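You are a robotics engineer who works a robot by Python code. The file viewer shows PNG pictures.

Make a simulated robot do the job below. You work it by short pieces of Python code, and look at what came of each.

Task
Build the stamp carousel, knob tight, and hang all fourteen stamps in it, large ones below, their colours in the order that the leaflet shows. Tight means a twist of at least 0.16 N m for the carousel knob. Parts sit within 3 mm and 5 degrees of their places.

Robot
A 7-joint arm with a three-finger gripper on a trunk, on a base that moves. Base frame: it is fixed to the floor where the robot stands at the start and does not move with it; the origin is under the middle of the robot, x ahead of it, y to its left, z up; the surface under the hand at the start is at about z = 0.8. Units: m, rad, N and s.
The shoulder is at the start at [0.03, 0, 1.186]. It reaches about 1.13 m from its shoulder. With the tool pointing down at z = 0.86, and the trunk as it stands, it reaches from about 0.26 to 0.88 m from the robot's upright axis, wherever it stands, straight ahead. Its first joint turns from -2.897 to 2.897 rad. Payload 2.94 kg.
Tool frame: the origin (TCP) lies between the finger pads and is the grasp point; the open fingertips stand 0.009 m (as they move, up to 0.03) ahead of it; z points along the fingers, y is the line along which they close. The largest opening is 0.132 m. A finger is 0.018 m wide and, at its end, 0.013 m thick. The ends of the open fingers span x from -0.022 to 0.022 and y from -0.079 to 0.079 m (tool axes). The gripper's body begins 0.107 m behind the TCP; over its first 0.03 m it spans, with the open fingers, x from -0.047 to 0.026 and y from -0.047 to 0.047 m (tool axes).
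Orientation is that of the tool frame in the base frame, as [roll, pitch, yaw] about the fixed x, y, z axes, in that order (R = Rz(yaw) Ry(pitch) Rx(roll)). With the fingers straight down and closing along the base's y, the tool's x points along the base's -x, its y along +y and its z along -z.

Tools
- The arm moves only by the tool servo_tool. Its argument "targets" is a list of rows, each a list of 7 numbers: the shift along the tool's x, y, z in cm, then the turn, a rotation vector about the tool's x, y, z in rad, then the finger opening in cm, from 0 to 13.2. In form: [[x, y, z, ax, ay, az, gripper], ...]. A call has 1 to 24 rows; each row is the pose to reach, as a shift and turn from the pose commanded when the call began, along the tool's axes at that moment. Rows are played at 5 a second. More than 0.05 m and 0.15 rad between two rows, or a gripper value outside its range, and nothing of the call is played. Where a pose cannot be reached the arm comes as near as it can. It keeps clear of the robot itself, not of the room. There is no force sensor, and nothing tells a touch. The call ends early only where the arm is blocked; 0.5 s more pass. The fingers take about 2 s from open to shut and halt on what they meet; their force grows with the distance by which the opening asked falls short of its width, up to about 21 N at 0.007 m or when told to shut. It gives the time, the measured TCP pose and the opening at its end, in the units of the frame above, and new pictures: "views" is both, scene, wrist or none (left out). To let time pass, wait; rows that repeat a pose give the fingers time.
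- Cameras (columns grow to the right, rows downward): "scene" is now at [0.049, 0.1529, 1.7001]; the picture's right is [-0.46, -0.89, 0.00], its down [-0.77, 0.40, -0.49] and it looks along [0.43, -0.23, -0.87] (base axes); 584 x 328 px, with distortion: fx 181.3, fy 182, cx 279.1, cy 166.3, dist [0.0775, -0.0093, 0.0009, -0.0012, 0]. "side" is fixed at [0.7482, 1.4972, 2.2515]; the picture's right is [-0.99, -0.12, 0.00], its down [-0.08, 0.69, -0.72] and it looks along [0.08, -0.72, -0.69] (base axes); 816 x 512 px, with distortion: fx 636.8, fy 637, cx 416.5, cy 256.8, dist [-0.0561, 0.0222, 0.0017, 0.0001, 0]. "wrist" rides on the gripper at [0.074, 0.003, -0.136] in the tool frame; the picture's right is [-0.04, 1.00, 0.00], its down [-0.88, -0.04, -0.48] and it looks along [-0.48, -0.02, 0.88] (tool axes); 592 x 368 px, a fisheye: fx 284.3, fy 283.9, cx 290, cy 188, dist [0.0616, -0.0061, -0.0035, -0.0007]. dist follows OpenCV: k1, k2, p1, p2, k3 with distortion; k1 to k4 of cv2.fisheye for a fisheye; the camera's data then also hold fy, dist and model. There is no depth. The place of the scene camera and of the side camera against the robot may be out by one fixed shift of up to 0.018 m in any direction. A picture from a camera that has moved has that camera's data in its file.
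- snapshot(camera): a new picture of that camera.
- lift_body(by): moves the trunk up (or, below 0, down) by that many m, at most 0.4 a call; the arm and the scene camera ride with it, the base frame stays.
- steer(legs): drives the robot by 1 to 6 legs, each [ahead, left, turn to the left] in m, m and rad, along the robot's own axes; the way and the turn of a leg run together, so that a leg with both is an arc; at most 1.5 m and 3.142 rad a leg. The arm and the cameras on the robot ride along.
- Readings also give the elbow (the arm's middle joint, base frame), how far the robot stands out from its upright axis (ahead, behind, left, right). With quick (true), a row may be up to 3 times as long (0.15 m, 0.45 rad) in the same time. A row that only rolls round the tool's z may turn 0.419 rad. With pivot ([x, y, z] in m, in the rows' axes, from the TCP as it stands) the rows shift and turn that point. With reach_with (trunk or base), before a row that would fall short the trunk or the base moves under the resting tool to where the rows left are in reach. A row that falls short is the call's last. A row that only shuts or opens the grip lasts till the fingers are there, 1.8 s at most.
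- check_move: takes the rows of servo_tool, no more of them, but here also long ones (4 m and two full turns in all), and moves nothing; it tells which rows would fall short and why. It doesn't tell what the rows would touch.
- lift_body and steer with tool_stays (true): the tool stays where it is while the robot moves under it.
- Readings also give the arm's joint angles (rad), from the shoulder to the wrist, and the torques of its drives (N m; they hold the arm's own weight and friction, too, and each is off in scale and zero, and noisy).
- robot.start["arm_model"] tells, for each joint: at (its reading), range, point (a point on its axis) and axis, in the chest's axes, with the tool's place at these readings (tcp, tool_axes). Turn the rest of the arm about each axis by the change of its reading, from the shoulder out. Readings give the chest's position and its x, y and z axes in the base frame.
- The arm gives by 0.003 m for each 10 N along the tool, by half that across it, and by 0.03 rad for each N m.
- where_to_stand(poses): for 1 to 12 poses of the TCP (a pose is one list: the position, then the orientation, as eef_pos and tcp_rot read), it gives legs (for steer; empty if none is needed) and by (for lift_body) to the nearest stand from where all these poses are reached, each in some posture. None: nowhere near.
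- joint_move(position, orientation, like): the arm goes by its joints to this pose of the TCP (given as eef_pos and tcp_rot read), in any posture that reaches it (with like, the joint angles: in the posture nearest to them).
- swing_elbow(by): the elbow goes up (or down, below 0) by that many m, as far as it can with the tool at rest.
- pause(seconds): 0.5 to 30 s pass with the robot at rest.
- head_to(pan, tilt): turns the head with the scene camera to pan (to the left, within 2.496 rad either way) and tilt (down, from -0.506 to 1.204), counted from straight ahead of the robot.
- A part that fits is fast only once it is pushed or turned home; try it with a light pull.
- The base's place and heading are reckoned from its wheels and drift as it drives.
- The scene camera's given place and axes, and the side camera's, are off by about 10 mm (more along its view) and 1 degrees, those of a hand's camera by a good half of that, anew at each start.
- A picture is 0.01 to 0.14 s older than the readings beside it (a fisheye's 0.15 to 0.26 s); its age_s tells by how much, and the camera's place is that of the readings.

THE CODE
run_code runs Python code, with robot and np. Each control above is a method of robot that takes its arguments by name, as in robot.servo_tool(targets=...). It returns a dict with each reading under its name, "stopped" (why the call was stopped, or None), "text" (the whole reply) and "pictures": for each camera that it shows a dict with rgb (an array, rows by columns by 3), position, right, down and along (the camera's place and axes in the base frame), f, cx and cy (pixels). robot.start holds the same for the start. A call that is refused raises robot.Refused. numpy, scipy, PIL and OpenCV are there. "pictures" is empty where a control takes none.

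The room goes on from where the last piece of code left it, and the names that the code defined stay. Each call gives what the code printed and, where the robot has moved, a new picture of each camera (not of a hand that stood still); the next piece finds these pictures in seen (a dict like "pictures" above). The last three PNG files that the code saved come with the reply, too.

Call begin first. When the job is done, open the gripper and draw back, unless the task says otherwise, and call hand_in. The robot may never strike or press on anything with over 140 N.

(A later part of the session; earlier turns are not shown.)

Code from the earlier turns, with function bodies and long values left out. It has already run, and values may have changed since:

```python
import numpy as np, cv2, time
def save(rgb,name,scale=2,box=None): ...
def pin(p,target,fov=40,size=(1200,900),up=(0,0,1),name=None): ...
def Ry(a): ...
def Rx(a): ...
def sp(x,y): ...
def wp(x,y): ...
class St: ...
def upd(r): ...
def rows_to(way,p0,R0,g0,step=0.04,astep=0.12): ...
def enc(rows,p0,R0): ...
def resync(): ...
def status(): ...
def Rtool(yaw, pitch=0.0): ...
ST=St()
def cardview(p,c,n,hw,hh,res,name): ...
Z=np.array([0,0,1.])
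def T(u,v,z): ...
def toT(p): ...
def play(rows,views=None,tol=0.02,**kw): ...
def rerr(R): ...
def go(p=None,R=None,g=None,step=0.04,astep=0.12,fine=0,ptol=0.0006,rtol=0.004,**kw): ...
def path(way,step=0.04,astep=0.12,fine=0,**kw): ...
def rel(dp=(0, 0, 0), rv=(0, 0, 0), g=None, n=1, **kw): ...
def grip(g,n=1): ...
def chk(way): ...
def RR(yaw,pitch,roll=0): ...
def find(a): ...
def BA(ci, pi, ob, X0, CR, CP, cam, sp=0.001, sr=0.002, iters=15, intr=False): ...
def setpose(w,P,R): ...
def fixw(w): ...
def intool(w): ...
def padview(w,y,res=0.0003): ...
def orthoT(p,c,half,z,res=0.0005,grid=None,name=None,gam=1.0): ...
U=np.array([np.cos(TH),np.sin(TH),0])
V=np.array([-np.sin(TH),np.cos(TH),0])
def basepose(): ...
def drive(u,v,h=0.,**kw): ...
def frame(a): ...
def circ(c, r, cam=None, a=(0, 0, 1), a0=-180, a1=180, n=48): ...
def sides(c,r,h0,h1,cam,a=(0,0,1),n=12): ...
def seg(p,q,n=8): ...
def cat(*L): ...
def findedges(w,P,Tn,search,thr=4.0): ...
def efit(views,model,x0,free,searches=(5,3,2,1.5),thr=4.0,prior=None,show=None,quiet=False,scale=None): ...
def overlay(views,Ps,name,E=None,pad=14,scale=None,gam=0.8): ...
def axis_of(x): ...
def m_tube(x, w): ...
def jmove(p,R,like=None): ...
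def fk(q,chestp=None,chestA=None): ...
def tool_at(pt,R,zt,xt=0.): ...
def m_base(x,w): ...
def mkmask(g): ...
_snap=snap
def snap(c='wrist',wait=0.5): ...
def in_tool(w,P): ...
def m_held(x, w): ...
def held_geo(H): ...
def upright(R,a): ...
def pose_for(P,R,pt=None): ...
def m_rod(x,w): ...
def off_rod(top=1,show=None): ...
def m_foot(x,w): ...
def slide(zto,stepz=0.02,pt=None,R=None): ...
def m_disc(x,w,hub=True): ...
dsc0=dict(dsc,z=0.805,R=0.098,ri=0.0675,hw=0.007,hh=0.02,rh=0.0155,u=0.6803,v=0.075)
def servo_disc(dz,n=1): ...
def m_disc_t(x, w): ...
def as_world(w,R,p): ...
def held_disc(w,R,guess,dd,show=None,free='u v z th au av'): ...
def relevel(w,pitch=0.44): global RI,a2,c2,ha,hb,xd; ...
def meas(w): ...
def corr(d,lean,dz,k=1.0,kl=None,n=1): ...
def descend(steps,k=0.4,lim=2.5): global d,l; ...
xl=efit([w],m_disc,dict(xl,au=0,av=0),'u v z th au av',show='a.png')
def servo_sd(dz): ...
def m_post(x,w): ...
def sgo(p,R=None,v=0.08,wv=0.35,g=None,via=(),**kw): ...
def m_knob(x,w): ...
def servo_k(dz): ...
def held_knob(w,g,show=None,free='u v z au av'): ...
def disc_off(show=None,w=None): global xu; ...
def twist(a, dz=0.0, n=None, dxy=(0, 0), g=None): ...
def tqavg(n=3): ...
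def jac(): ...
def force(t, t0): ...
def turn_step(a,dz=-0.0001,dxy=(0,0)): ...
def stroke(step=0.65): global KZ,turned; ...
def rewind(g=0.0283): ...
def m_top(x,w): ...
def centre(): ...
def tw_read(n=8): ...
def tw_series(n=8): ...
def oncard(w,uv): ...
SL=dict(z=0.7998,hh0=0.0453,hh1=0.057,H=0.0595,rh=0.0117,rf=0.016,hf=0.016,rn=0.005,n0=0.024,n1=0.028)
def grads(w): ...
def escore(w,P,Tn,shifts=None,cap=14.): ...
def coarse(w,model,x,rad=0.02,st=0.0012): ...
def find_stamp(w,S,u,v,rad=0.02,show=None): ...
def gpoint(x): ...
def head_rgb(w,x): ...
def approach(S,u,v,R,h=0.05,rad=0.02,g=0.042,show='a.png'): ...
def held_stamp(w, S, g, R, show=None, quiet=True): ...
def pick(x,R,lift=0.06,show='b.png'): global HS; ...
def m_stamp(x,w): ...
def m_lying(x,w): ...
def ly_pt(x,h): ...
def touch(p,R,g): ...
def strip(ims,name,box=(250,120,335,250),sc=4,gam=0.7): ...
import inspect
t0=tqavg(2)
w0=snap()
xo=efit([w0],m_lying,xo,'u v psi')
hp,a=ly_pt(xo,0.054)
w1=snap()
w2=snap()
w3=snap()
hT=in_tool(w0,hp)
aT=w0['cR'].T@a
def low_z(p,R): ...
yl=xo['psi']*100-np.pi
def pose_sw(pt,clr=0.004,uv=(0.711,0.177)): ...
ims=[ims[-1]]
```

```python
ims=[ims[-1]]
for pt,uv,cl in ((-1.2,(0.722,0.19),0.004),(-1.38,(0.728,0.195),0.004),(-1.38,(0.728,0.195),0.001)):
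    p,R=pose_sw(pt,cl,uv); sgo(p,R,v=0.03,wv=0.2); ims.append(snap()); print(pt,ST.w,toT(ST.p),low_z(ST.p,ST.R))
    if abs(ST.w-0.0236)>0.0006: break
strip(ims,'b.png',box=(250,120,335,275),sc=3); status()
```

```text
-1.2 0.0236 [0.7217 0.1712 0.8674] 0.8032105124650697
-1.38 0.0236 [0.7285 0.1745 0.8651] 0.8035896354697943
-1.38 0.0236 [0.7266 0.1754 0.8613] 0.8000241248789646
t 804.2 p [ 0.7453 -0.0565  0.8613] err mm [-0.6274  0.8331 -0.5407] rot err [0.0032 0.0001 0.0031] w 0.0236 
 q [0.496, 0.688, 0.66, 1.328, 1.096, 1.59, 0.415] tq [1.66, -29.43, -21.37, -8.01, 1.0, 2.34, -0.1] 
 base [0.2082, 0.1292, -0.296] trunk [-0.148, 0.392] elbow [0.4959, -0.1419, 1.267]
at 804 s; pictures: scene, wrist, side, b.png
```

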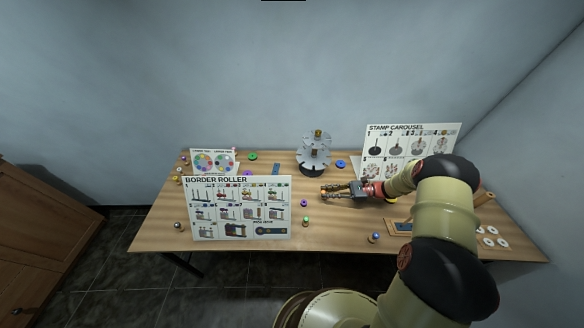

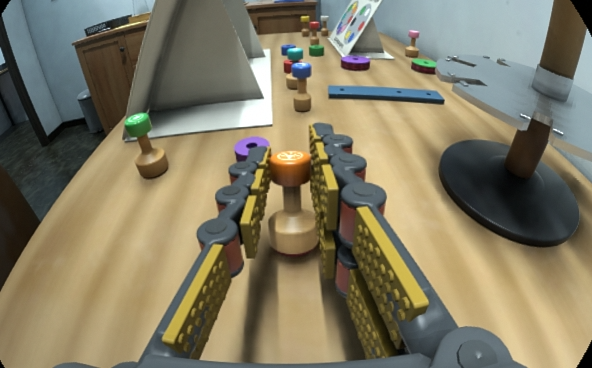

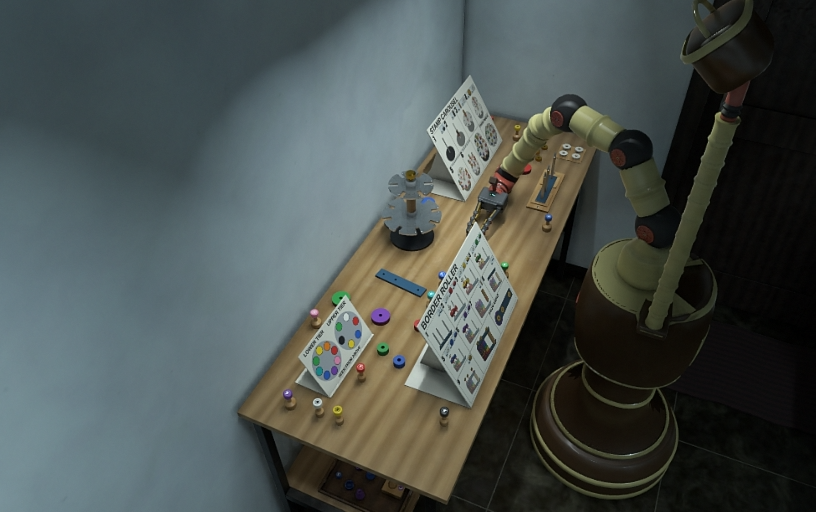

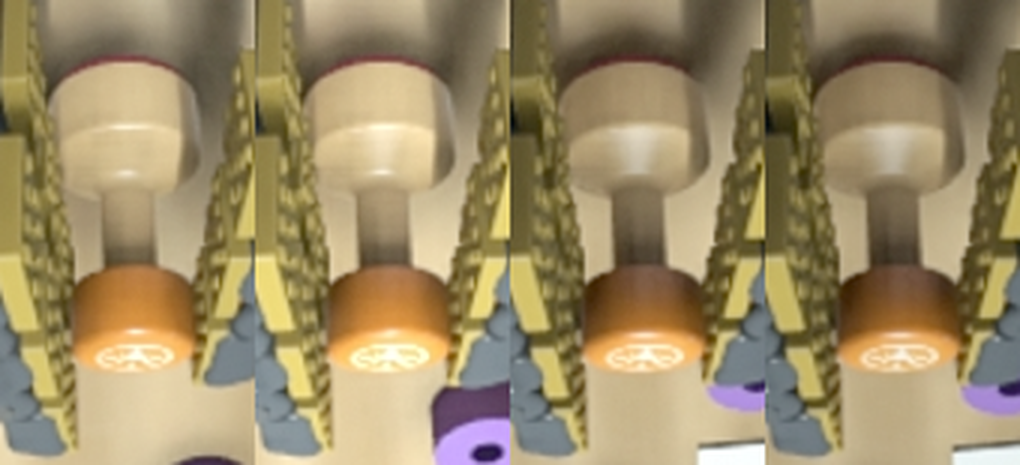

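```python
grip(0.05,2); upd(robot.pause(seconds=1.0)); w=snap(); save(w['rgb'],'a.png',4,(200,90,390,290))
```

```text
at 807 s; pictures: scene, wrist, side, a.png
```

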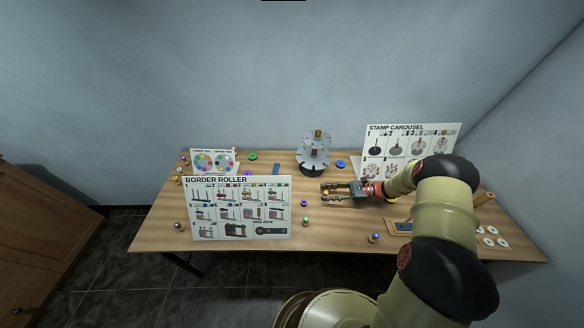

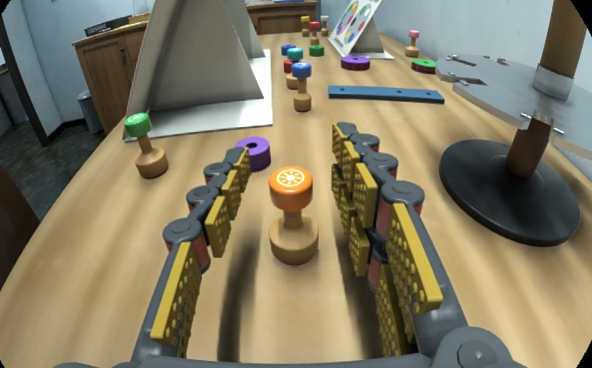

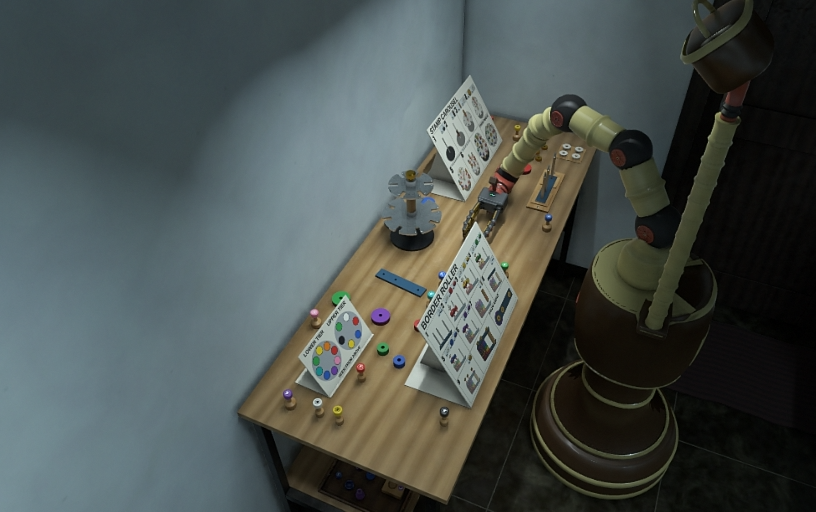

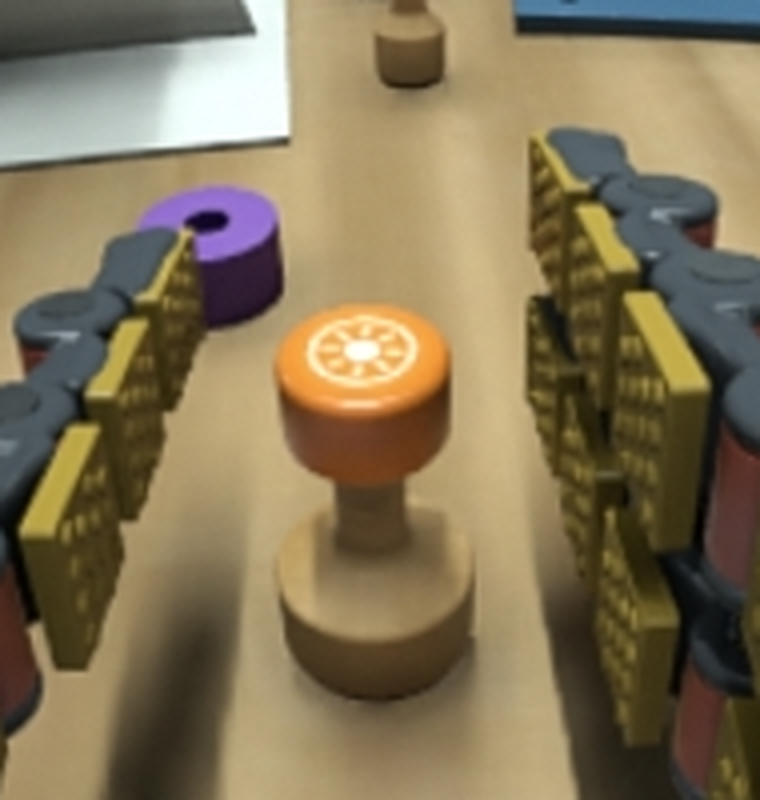

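```python
sgo(ST.p+Z*0.07,ST.R)
sgo(T(0.727,0.16,0.95),RR(-np.pi/2,0),wv=0.4)
sgo(T(0.72,0.18,0.95),RR(0,0.22),wv=0.45); status()
GH=0.054; TIP=np.array([0,0,0.0205]); PL=0.22
f=gpoint; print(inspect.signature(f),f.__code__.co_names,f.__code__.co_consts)
xs=approach(SL,0.727,0.181,RR(0,PL))
print(dsc0,xl)
```

```text
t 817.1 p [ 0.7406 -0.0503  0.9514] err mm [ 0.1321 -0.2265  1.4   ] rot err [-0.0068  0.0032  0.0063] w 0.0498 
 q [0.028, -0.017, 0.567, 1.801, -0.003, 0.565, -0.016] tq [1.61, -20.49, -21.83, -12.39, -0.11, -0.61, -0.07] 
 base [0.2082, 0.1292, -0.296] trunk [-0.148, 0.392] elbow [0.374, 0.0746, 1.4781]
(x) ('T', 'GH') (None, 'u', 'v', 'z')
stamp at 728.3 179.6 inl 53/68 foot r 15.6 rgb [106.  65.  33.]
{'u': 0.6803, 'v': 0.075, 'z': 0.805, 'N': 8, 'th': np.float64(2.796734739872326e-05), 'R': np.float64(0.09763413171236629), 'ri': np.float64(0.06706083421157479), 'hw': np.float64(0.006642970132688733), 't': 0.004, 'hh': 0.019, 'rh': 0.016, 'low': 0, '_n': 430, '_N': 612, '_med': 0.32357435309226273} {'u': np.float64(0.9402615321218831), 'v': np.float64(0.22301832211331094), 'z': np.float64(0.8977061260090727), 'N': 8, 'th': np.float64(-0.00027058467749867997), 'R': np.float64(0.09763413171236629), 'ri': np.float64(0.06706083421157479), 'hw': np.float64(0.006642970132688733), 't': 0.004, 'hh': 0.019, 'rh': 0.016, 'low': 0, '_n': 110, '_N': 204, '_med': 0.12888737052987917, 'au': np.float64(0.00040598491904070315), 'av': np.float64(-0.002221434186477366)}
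at 819 s; pictures: scene, wrist, side, a.png
```

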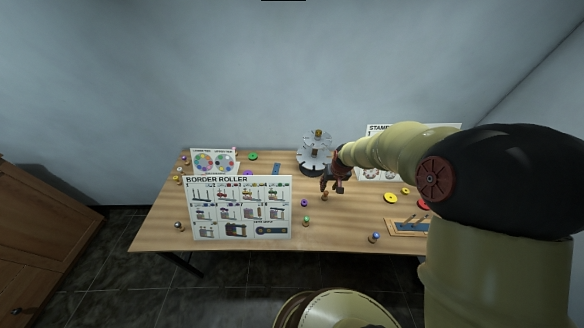

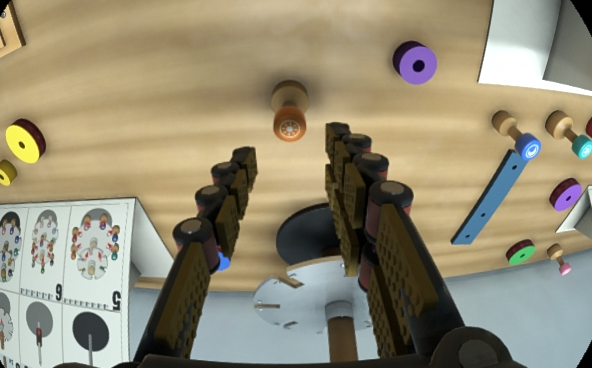

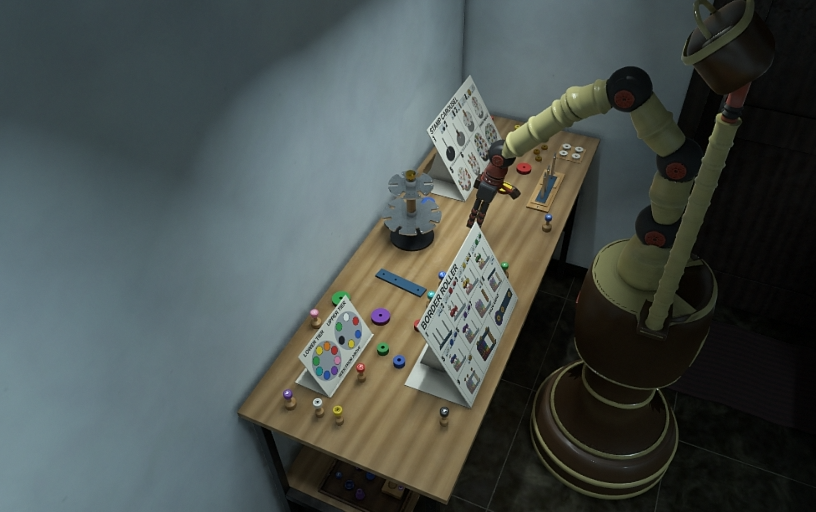

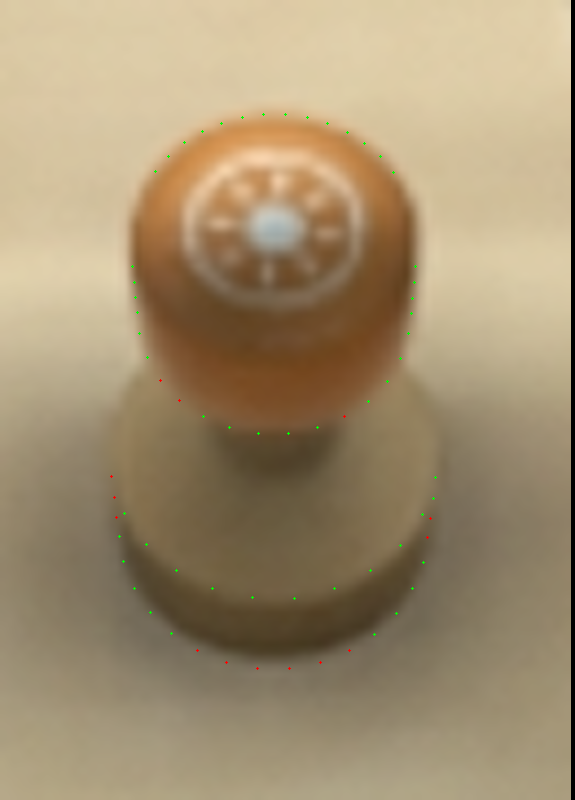

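```python
GASK=0.0195
def pick2(x,R,show='b.png',tip=None):
    tip=TIP if tip is None else tip
    x=dict(x)
    sgo(gpoint(x)+Z*0.012-R@tip,R,v=0.06)
    for it in range(5):
        w=snap(); x=efit([w],m_stamp,x,'u v',searches=(4,3,2,1.5),quiet=True)
        d=gpoint(x)-(w['cp']+w['cR']@tip)
        print('  to go',np.round(toT(d)*1e3,1),'inl %d/%d'%(x['_n'],x['_N']))
        if x['_n']<0.45*x['_N']:
            overlay([w],[m_stamp(x,w)[0]],'c.png'); raise RuntimeError('poor fit')
        if np.abs(toT(d)).max()<0.0008: break
        rel(d if it==0 else 0.8*d,n=max(1,int(np.ceil(np.linalg.norm(d)/0.005))))
    HS.clear(); HS.update(S=x,g=in_tool(w,gpoint(x)),a=w['cR'].T@Z,R=R)
    grip(GASK,2); w1=snap(); print('  width',ST.w,'g',HS['g']*1e3)
    if not 0.0225<ST.w<0.0245: raise RuntimeError('width')
    HS['w']=ST.w
    rel(Z*0.005,n=2); w2=snap(); print('  width',ST.w)
    strip([w,w1,w2],show,box=(250,110,335,215))
    return x,[w,w1,w2]
print(HS)
xs,ims=pick2(xs,RR(0,PL))
upd(robot.pause(seconds=3)); ims.append(snap()); print(ST.w)
strip(ims,'b.png',box=(250,110,335,215))
```

```text
{'S': {'z': 0.7998, 'hh0': 0.0453, 'hh1': 0.057, 'H': 0.0595, 'rh': 0.0117, 'rf': 0.016, 'hf': np.float64(0.014899360673984174), 'rn': 0.005, 'n0': 0.024, 'n1': 0.028, 'u': np.float64(0.7662916321720712), 'v': np.float64(0.2840793697819634), '_n': 48, '_N': 58, '_med': 0.28541504822536923}, 'g': array([0.    , 0.0001, 0.0272]), 'a': array([-0.2287, -0.0133, -0.9734]), 'R': array([[-0.9713,  0.0125,  0.2377],
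       [ 0.0121,  0.9999, -0.003 ],
       [-0.2377,  0.    , -0.9713]])}
  to go [ -1.2   0.2 -12.7] inl 50/68
  to go [-0.9 -0.3  1.6] inl 40/68
  to go [ 0.  -0.1  1.3] inl 40/68
  to go [ 0.8 -0.9 -1.2] inl 45/68
  to go [ 0.1 -0.5  1.3] inl 46/68
  width 0.0237 g [-0.4139 -0.4944 19.2731]
  width 0.0237
0.0237
at 832 s; pictures: scene, wrist, side, b.png
```

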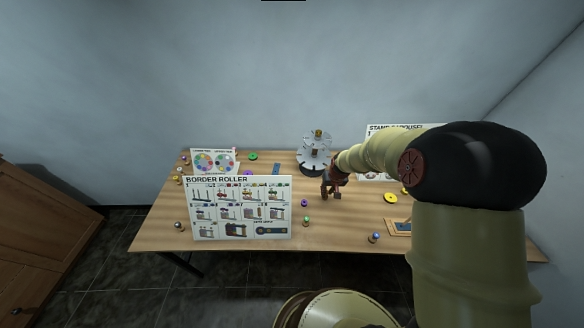

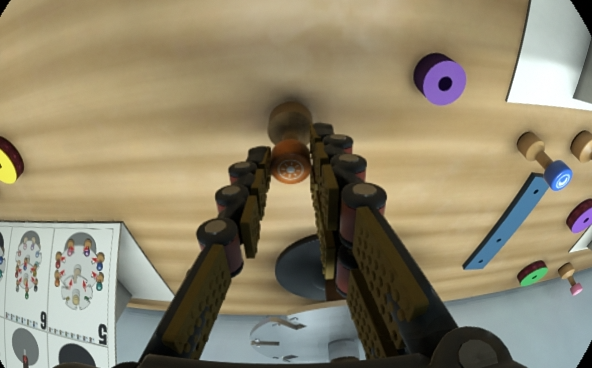

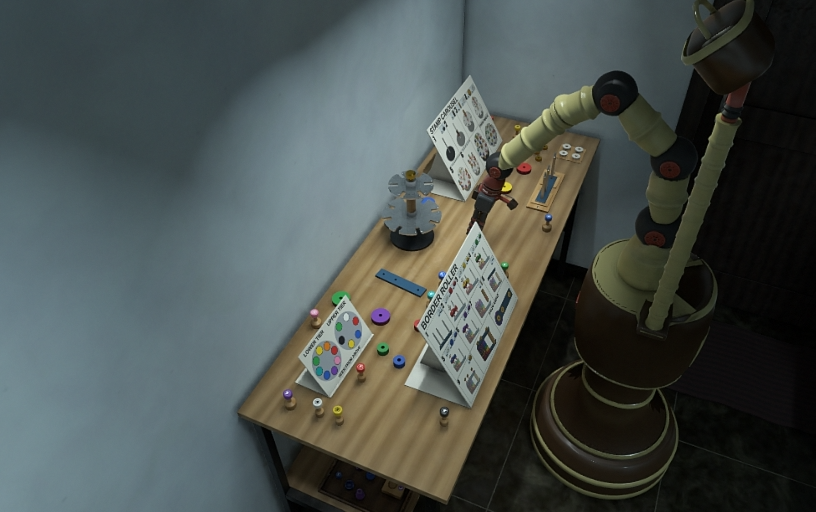

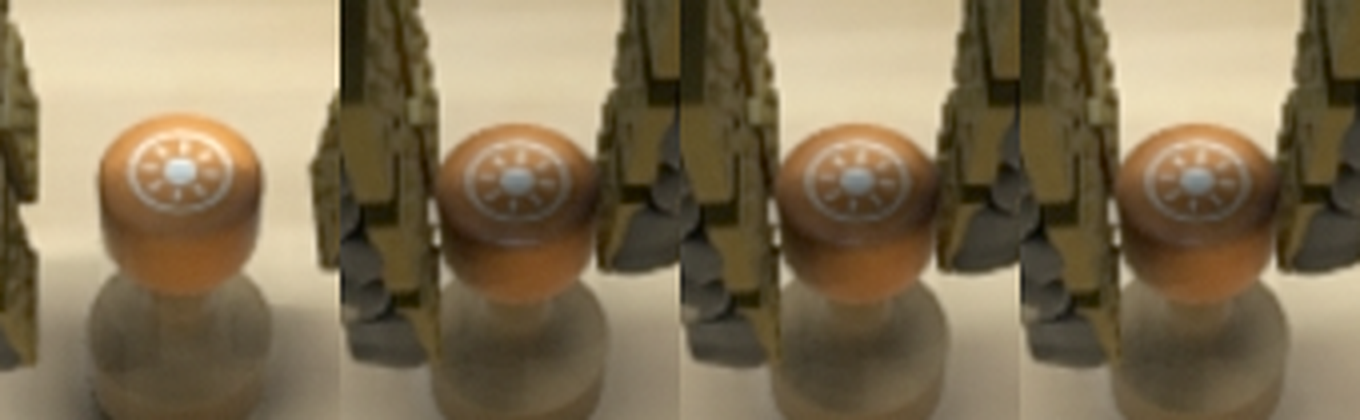

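```python
p0=ST.p.copy(); R0=RR(0,PL); ims=[ims[-1]]
sgo(p0+T(0.0,-0.08,0.002),R0,v=0.15); sgo(p0+T(0.04,0,0.002),R0,v=0.15); ims.append(snap()); print(ST.w)
sgo(p0+T(0,0,0.002),RR(0.5,PL),v=0.15,wv=0.5); sgo(p0+T(0,0,0.002),R0,v=0.15,wv=0.5); ims.append(snap()); print(ST.w)
for i in range(2): sgo(p0+Z*0.015,R0,v=0.1); sgo(p0,R0,v=0.1)
ims.append(snap()); print(ST.w)
strip(ims,'b.png',box=(250,90,335,205))
def m_held(x,w):
    # stamp by head point (gu,gv,gz) and lean
    a=axis_of(x); c=toT(T(x['gu'],x['gv'],x['gz'])-a*GH)
    return m_stamp(dict(x,u=c[0],v=c[1],z=c[2]),w)
def held(w,show=None,quiet=False):
    g=toT(w['cp']+w['cR']@HS['g']); a=toT(w['cR']@HS['a'])
    x=dict(HS['S'],gu=g[0],gv=g[1],gz=g[2],au=a[0]/a[2],av=a[1]/a[2])
    return x
x=held(ims[-1]); print(x)
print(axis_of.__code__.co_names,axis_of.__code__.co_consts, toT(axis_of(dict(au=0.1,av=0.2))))
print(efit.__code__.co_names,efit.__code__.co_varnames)
r=held_stamp(ims[-1],xs,HS['g'],R0,show='a.png',quiet=False); print(r)
```

```text
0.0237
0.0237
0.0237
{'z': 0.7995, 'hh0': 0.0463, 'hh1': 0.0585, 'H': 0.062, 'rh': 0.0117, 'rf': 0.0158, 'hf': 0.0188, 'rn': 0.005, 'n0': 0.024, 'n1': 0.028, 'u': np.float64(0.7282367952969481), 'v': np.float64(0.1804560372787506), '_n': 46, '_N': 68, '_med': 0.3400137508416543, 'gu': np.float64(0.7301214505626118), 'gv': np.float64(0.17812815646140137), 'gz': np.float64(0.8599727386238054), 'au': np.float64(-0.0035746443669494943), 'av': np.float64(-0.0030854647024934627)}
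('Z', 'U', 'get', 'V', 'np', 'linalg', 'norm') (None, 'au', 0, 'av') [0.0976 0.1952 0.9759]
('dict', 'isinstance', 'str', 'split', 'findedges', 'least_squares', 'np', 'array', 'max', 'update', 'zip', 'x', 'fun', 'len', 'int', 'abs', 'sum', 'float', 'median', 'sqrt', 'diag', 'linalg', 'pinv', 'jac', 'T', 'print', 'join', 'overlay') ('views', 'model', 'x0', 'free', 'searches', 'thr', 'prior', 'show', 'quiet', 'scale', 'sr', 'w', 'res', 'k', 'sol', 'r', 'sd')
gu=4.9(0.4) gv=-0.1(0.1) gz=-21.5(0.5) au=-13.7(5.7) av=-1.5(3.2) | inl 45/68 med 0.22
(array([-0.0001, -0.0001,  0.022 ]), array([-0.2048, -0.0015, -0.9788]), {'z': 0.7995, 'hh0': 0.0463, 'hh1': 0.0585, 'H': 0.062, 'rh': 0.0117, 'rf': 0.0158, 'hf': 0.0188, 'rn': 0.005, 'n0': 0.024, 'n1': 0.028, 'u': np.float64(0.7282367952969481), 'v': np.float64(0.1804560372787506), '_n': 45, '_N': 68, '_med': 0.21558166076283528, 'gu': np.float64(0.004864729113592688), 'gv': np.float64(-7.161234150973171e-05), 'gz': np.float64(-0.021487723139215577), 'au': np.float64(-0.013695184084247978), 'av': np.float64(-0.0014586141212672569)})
at 842 s; pictures: scene, wrist, side, b.png, a.png
```

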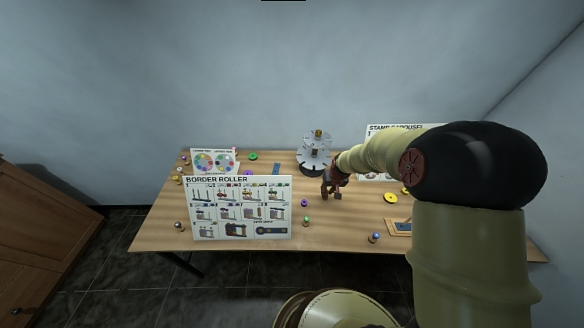

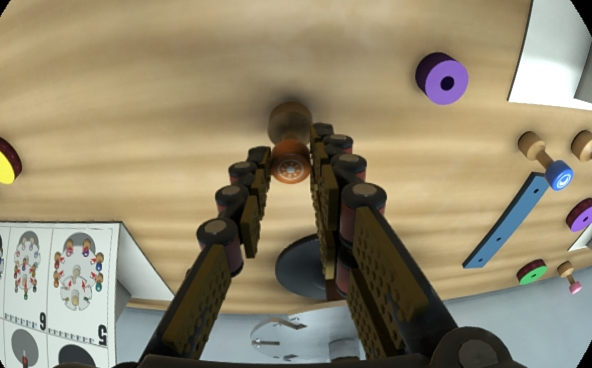

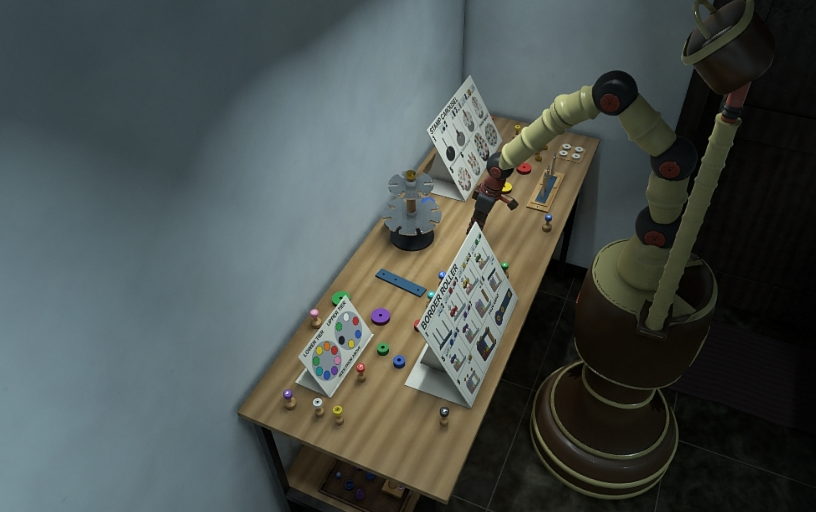

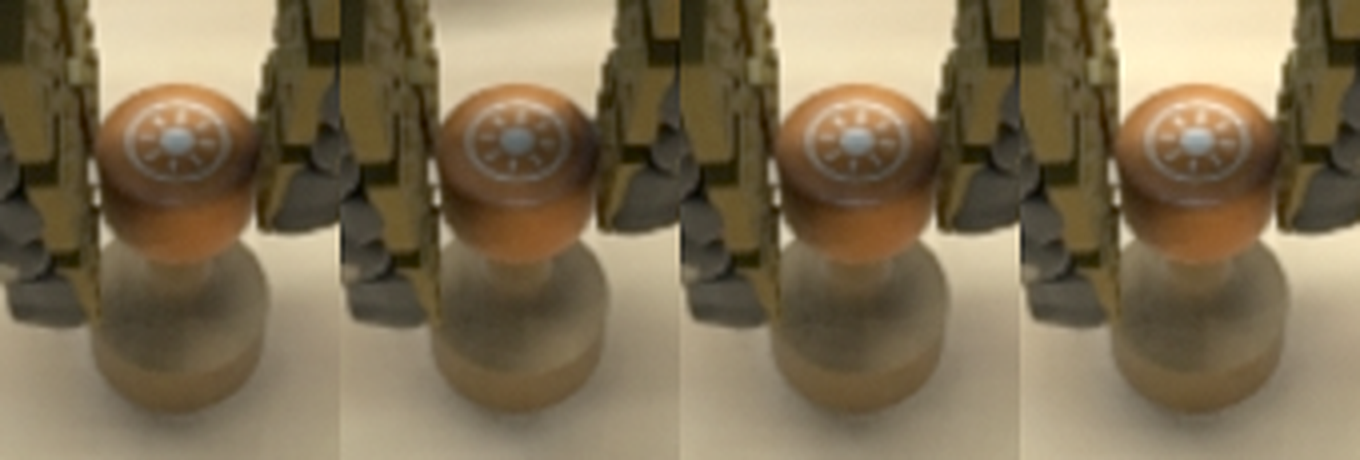

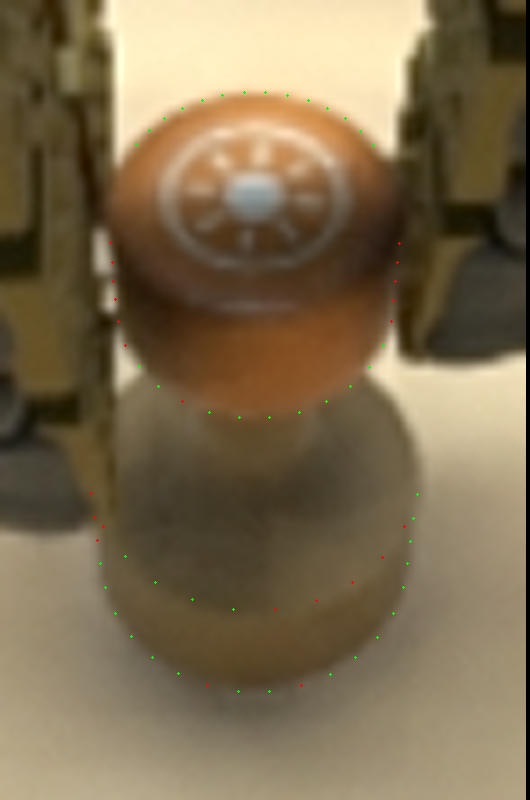

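```python
HS['g']=np.array([0.0005,-0.0001,0.0205])
DL=dict(xl,u=0.9376,v=0.2231,z=0.8965,th=-0.001,au=0.,av=0.,hub=0)
def slot_pose(D,ang,r,hd,pitch,lat=0.):
    R=RR(ang-np.pi,pitch); er=np.array([np.cos(ang),np.sin(ang)]); et=np.array([-er[1],er[0]])
    q=np.array([D['u'],D['v']])+r*er+lat*et
    return T(q[0],q[1],D['z']+GH-hd)-R@HS['g'],R
p,R=slot_pose(DL,np.radians(174),0.135,0.0345,0.25)
sgo(p,R,via=[T(0.74,0.185,p[2])])
w=snap(); print(ST.w)
DL=efit([w],m_disc,DL,'u v th',show='a.png'); save(w['rgb'],'b.png',2)
```

```text
0.0237
u=938.7(0.3) v=223.0(0.2) th=-1.3(0.0) | inl 22/168 med 0.29
at 845 s; pictures: scene, wrist, side, a.png, b.png
```

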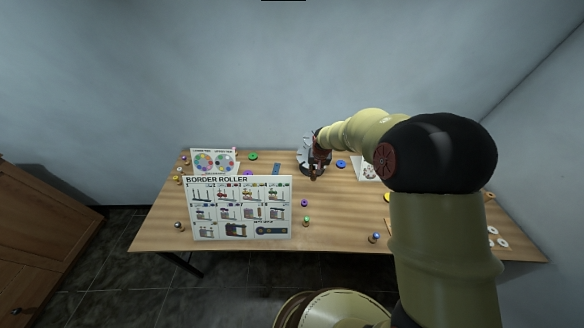

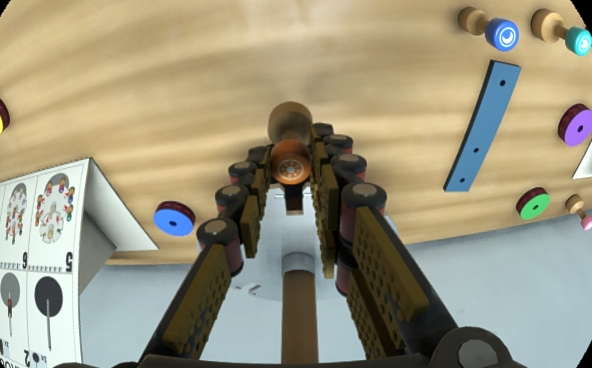

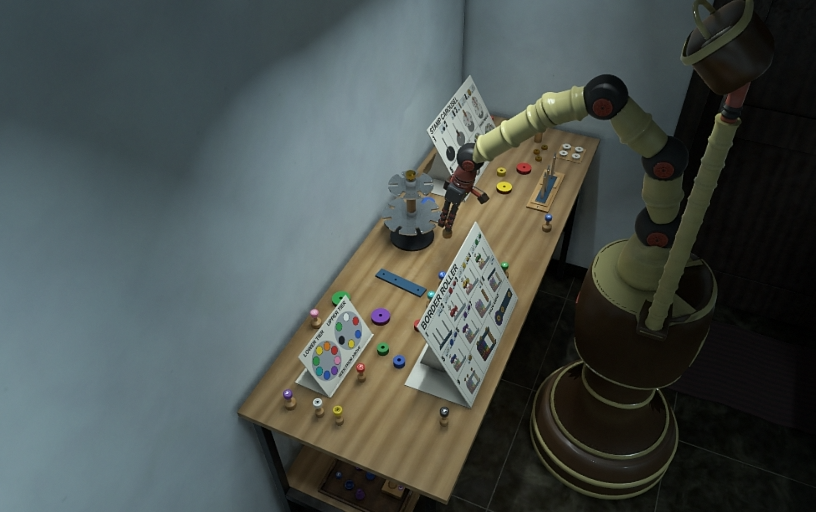

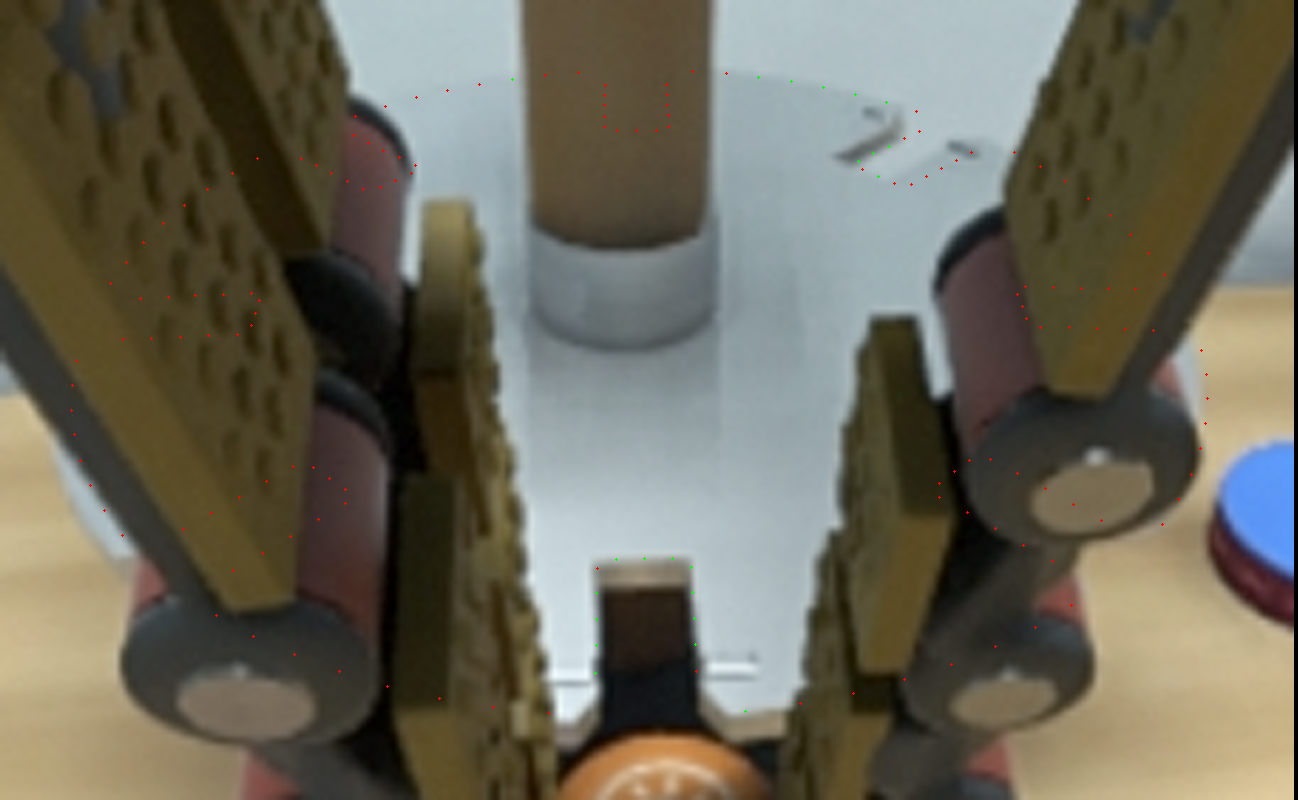

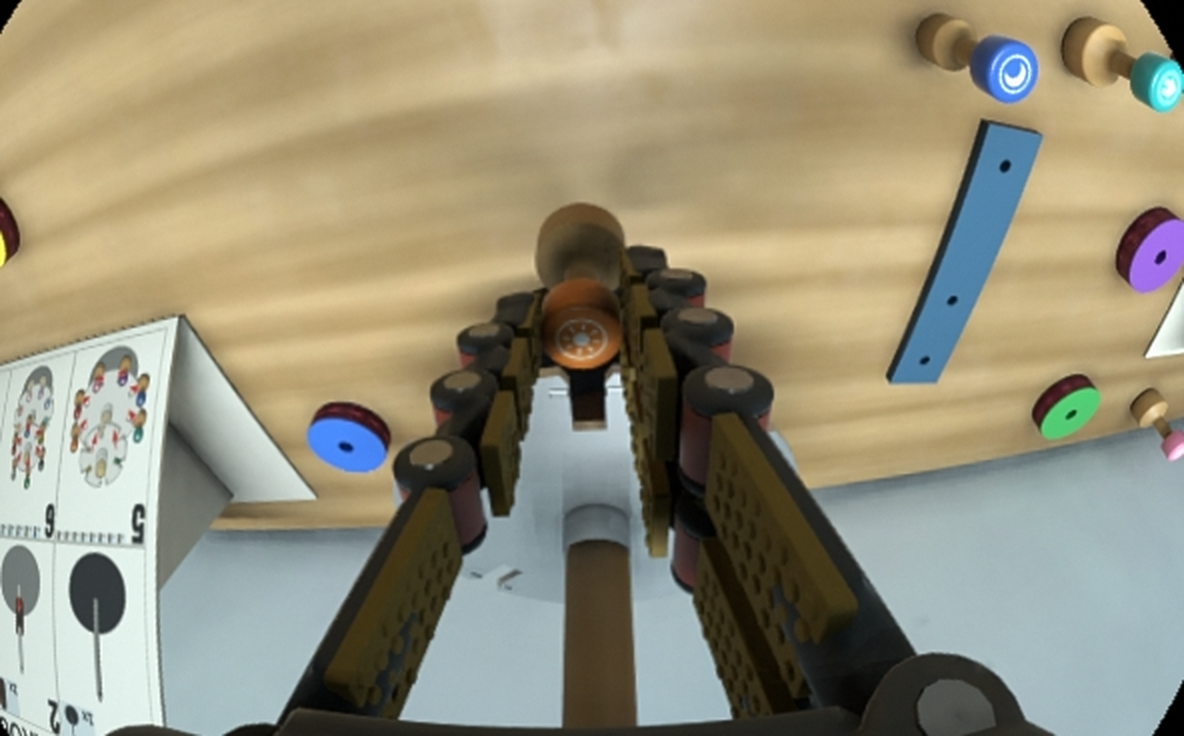

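```python
def m_slot(x,w):
    cam=w['position']; c=T(x['u'],x['v'],x['z']); t=x['ang']*100; er=U*np.cos(t)+V*np.sin(t); et=np.cross(Z,er); L=[]
    if x.get('slot',1):
        for s in (1,-1): L.append(seg(c+er*(x['ri']+0.002)+s*et*x['hw'],c+er*(x['ri']+0.019)+s*et*x['hw'],7))
        L.append(seg(c+er*x['ri']+et*x['hw']*0.7,c+er*x['ri']-et*x['hw']*0.7,6))
    L.append(circ(c,x['rh'],cam,Z,-75,75,14))
    return cat(*L)
def fit_slot(w,D,ang,show=None,quiet=False,free='u v ang'):
    x=dict(D,ang=ang/100)
    x=efit([w],m_slot,x,free,searches=(5,3,2,1.5),show=show,quiet=quiet)
    return x
def stamp_rel(w,x):
    # held stamp against the slot: radius, lateral, stamp height at disc top
    g=toT(w['cp']+w['cR']@HS['g']); t=x['ang']*100; er=np.array([np.cos(t),np.sin(t)]); et=np.array([-er[1],er[0]]); d=g[:2]-[x['u'],x['v']]
    return np.array([d@er,d@et,GH-(g[2]-x['z'])])
def slot_move(w,x,r,hd,lat=0.,k=1.0,sp=0.008):
    s=stamp_rel(w,x); t=x['ang']*100; er=U*np.cos(t)+V*np.sin(t); et=np.cross(Z,er)
    d=k*(er*(r-s[0])+et*(lat-s[1])-Z*(hd-s[2]))
    rel(d,n=max(1,int(np.ceil(np.linalg.norm(d)/sp))))
x=fit_slot(w,DL,np.pi-0.13,show='a.png'); print(stamp_rel(w,x)*1e3, np.degrees(x['ang']*100))
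slot_move(w,x,0.118,0.0345)
w=snap(); x=fit_slot(w,x,x['ang']*100,show='b.png'); print(stamp_rel(w,x)*1e3, np.degrees(x['ang']*100),ST.w)
```

```text
u=939.2(0.2) v=225.6(0.2) ang=30.5(0.0) | inl 34/34 med 0.16
[136.399   -0.4592  33.8786] 174.63466488638173
u=935.8(0.1) v=227.1(0.1) ang=30.5(0.0) | inl 34/34 med 0.05
[115.0395   0.6324  36.2357] 174.47133162314302 0.0237
at 847 s; pictures: scene, wrist, side, a.png, b.png
```

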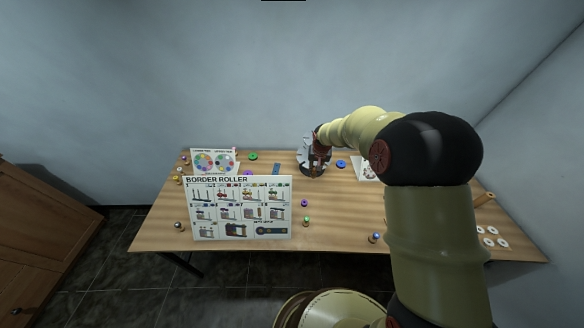

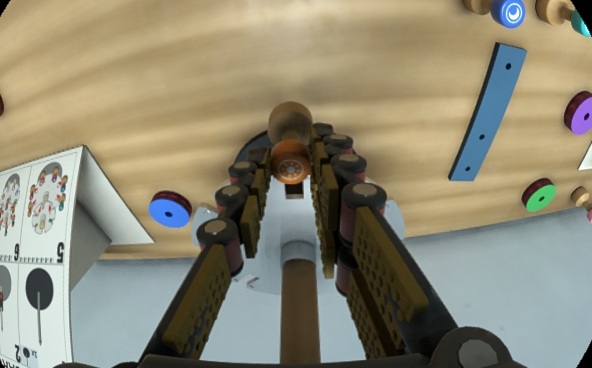

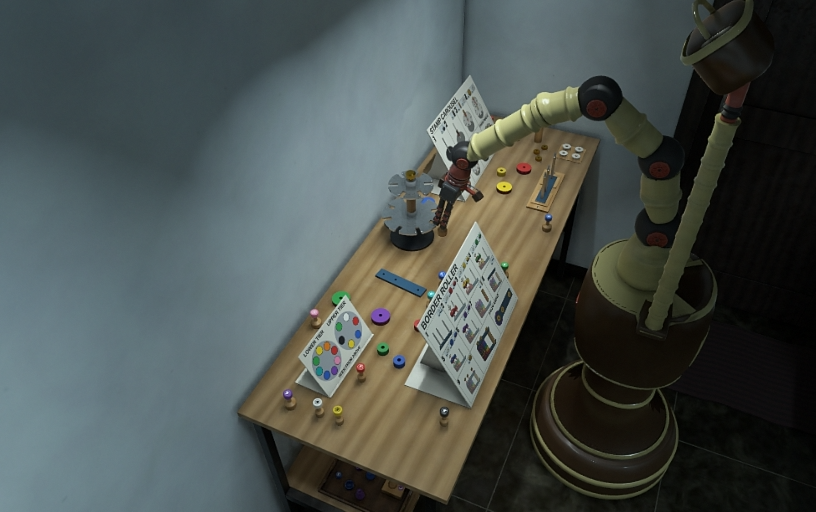

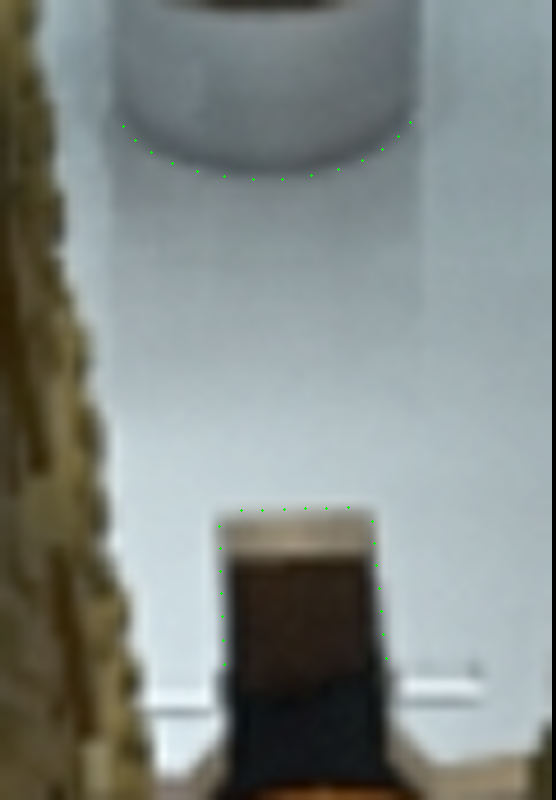

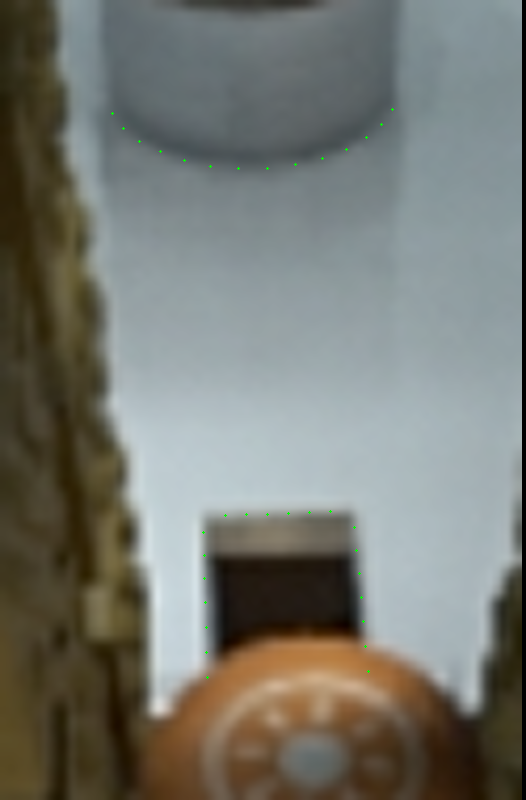

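```python
for i in range(2):
    w=snap(); x2=fit_slot(w,x,x['ang']*100,free='u v z ang'); print(stamp_rel(w,x2)*1e3, toT(w['cp']),toT(ST.p))
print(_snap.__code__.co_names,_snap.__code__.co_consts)
print(w.keys()); print(ST.r.keys()); print(ST.r['text'])
```

```text
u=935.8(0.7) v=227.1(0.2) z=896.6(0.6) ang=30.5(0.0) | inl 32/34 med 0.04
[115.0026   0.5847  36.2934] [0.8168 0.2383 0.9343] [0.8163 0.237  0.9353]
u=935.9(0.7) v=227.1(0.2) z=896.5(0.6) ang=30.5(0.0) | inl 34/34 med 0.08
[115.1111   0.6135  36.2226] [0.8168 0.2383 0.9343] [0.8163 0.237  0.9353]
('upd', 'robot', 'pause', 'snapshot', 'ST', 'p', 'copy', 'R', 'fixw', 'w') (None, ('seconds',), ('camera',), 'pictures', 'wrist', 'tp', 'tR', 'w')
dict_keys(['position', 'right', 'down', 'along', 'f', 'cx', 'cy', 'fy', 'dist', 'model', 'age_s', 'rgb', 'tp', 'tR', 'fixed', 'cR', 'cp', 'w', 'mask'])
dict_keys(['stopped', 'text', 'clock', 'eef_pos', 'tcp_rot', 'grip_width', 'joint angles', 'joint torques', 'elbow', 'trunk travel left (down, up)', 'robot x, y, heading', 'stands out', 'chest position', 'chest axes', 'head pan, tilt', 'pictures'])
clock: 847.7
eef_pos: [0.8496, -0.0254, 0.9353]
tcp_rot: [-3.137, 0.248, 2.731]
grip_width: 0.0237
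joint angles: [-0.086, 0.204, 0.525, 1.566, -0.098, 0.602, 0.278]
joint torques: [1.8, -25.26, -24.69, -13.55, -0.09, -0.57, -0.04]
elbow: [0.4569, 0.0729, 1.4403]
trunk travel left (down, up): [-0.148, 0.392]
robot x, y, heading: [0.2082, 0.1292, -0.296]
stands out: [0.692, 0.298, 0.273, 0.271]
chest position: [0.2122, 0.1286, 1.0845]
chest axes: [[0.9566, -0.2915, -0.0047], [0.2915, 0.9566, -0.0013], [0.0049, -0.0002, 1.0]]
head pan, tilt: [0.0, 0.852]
at 848 s; pictures: scene, wrist, side
```

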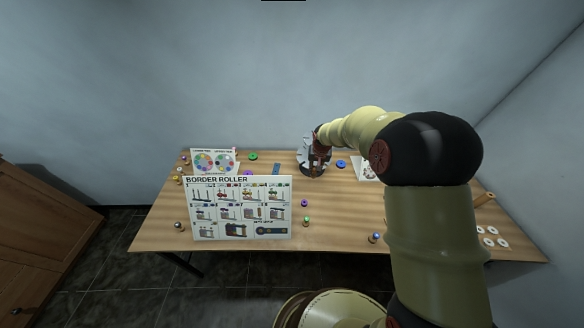

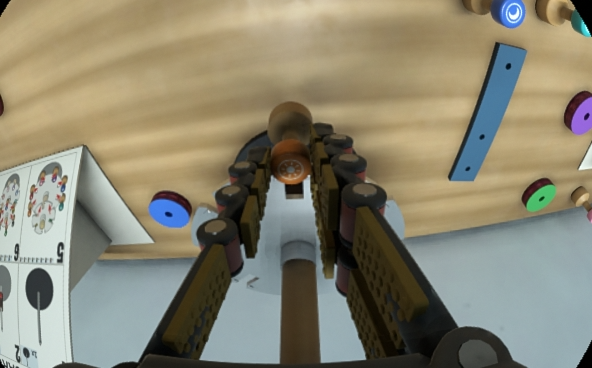

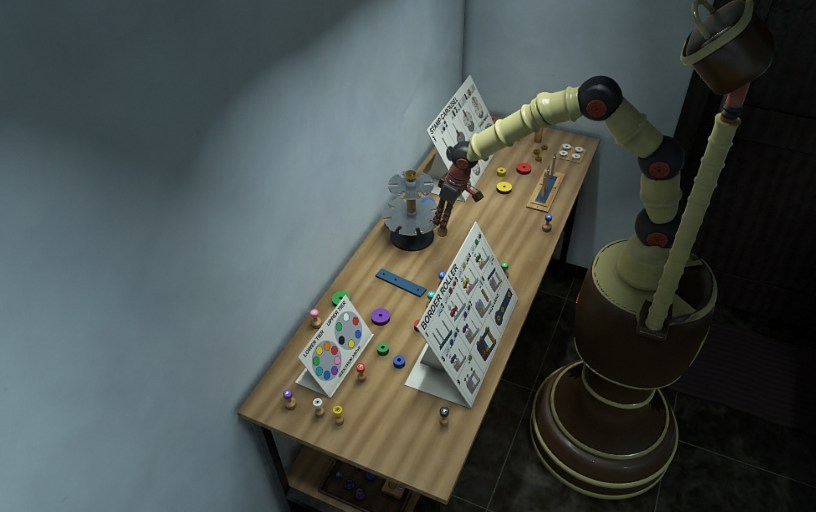

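```python
x=x2; t0=tqavg(2)
slot_move(w,x,0.088,0.0345,sp=0.005)
w=snap(); xh=fit_slot(w,dict(x,slot=0),x['ang']*100,free='u v',show='a.png'); print(stamp_rel(w,xh)*1e3,ST.w,force(tqavg(2),t0))
s=snap('side',0); sc=snap('scene',0)
pin(s,T(0.88,0.223,0.96),fov=9,size=(800,800),name='b.png');
```

```text
u=937.7(0.1) v=224.6(0.2) | inl 12/14 med 0.09
[88.3629 -1.2753 33.7709] 0.0237 [ 0.841  -0.332  -1.7165]
at 851 s; pictures: scene, wrist, side, a.png, b.png
```

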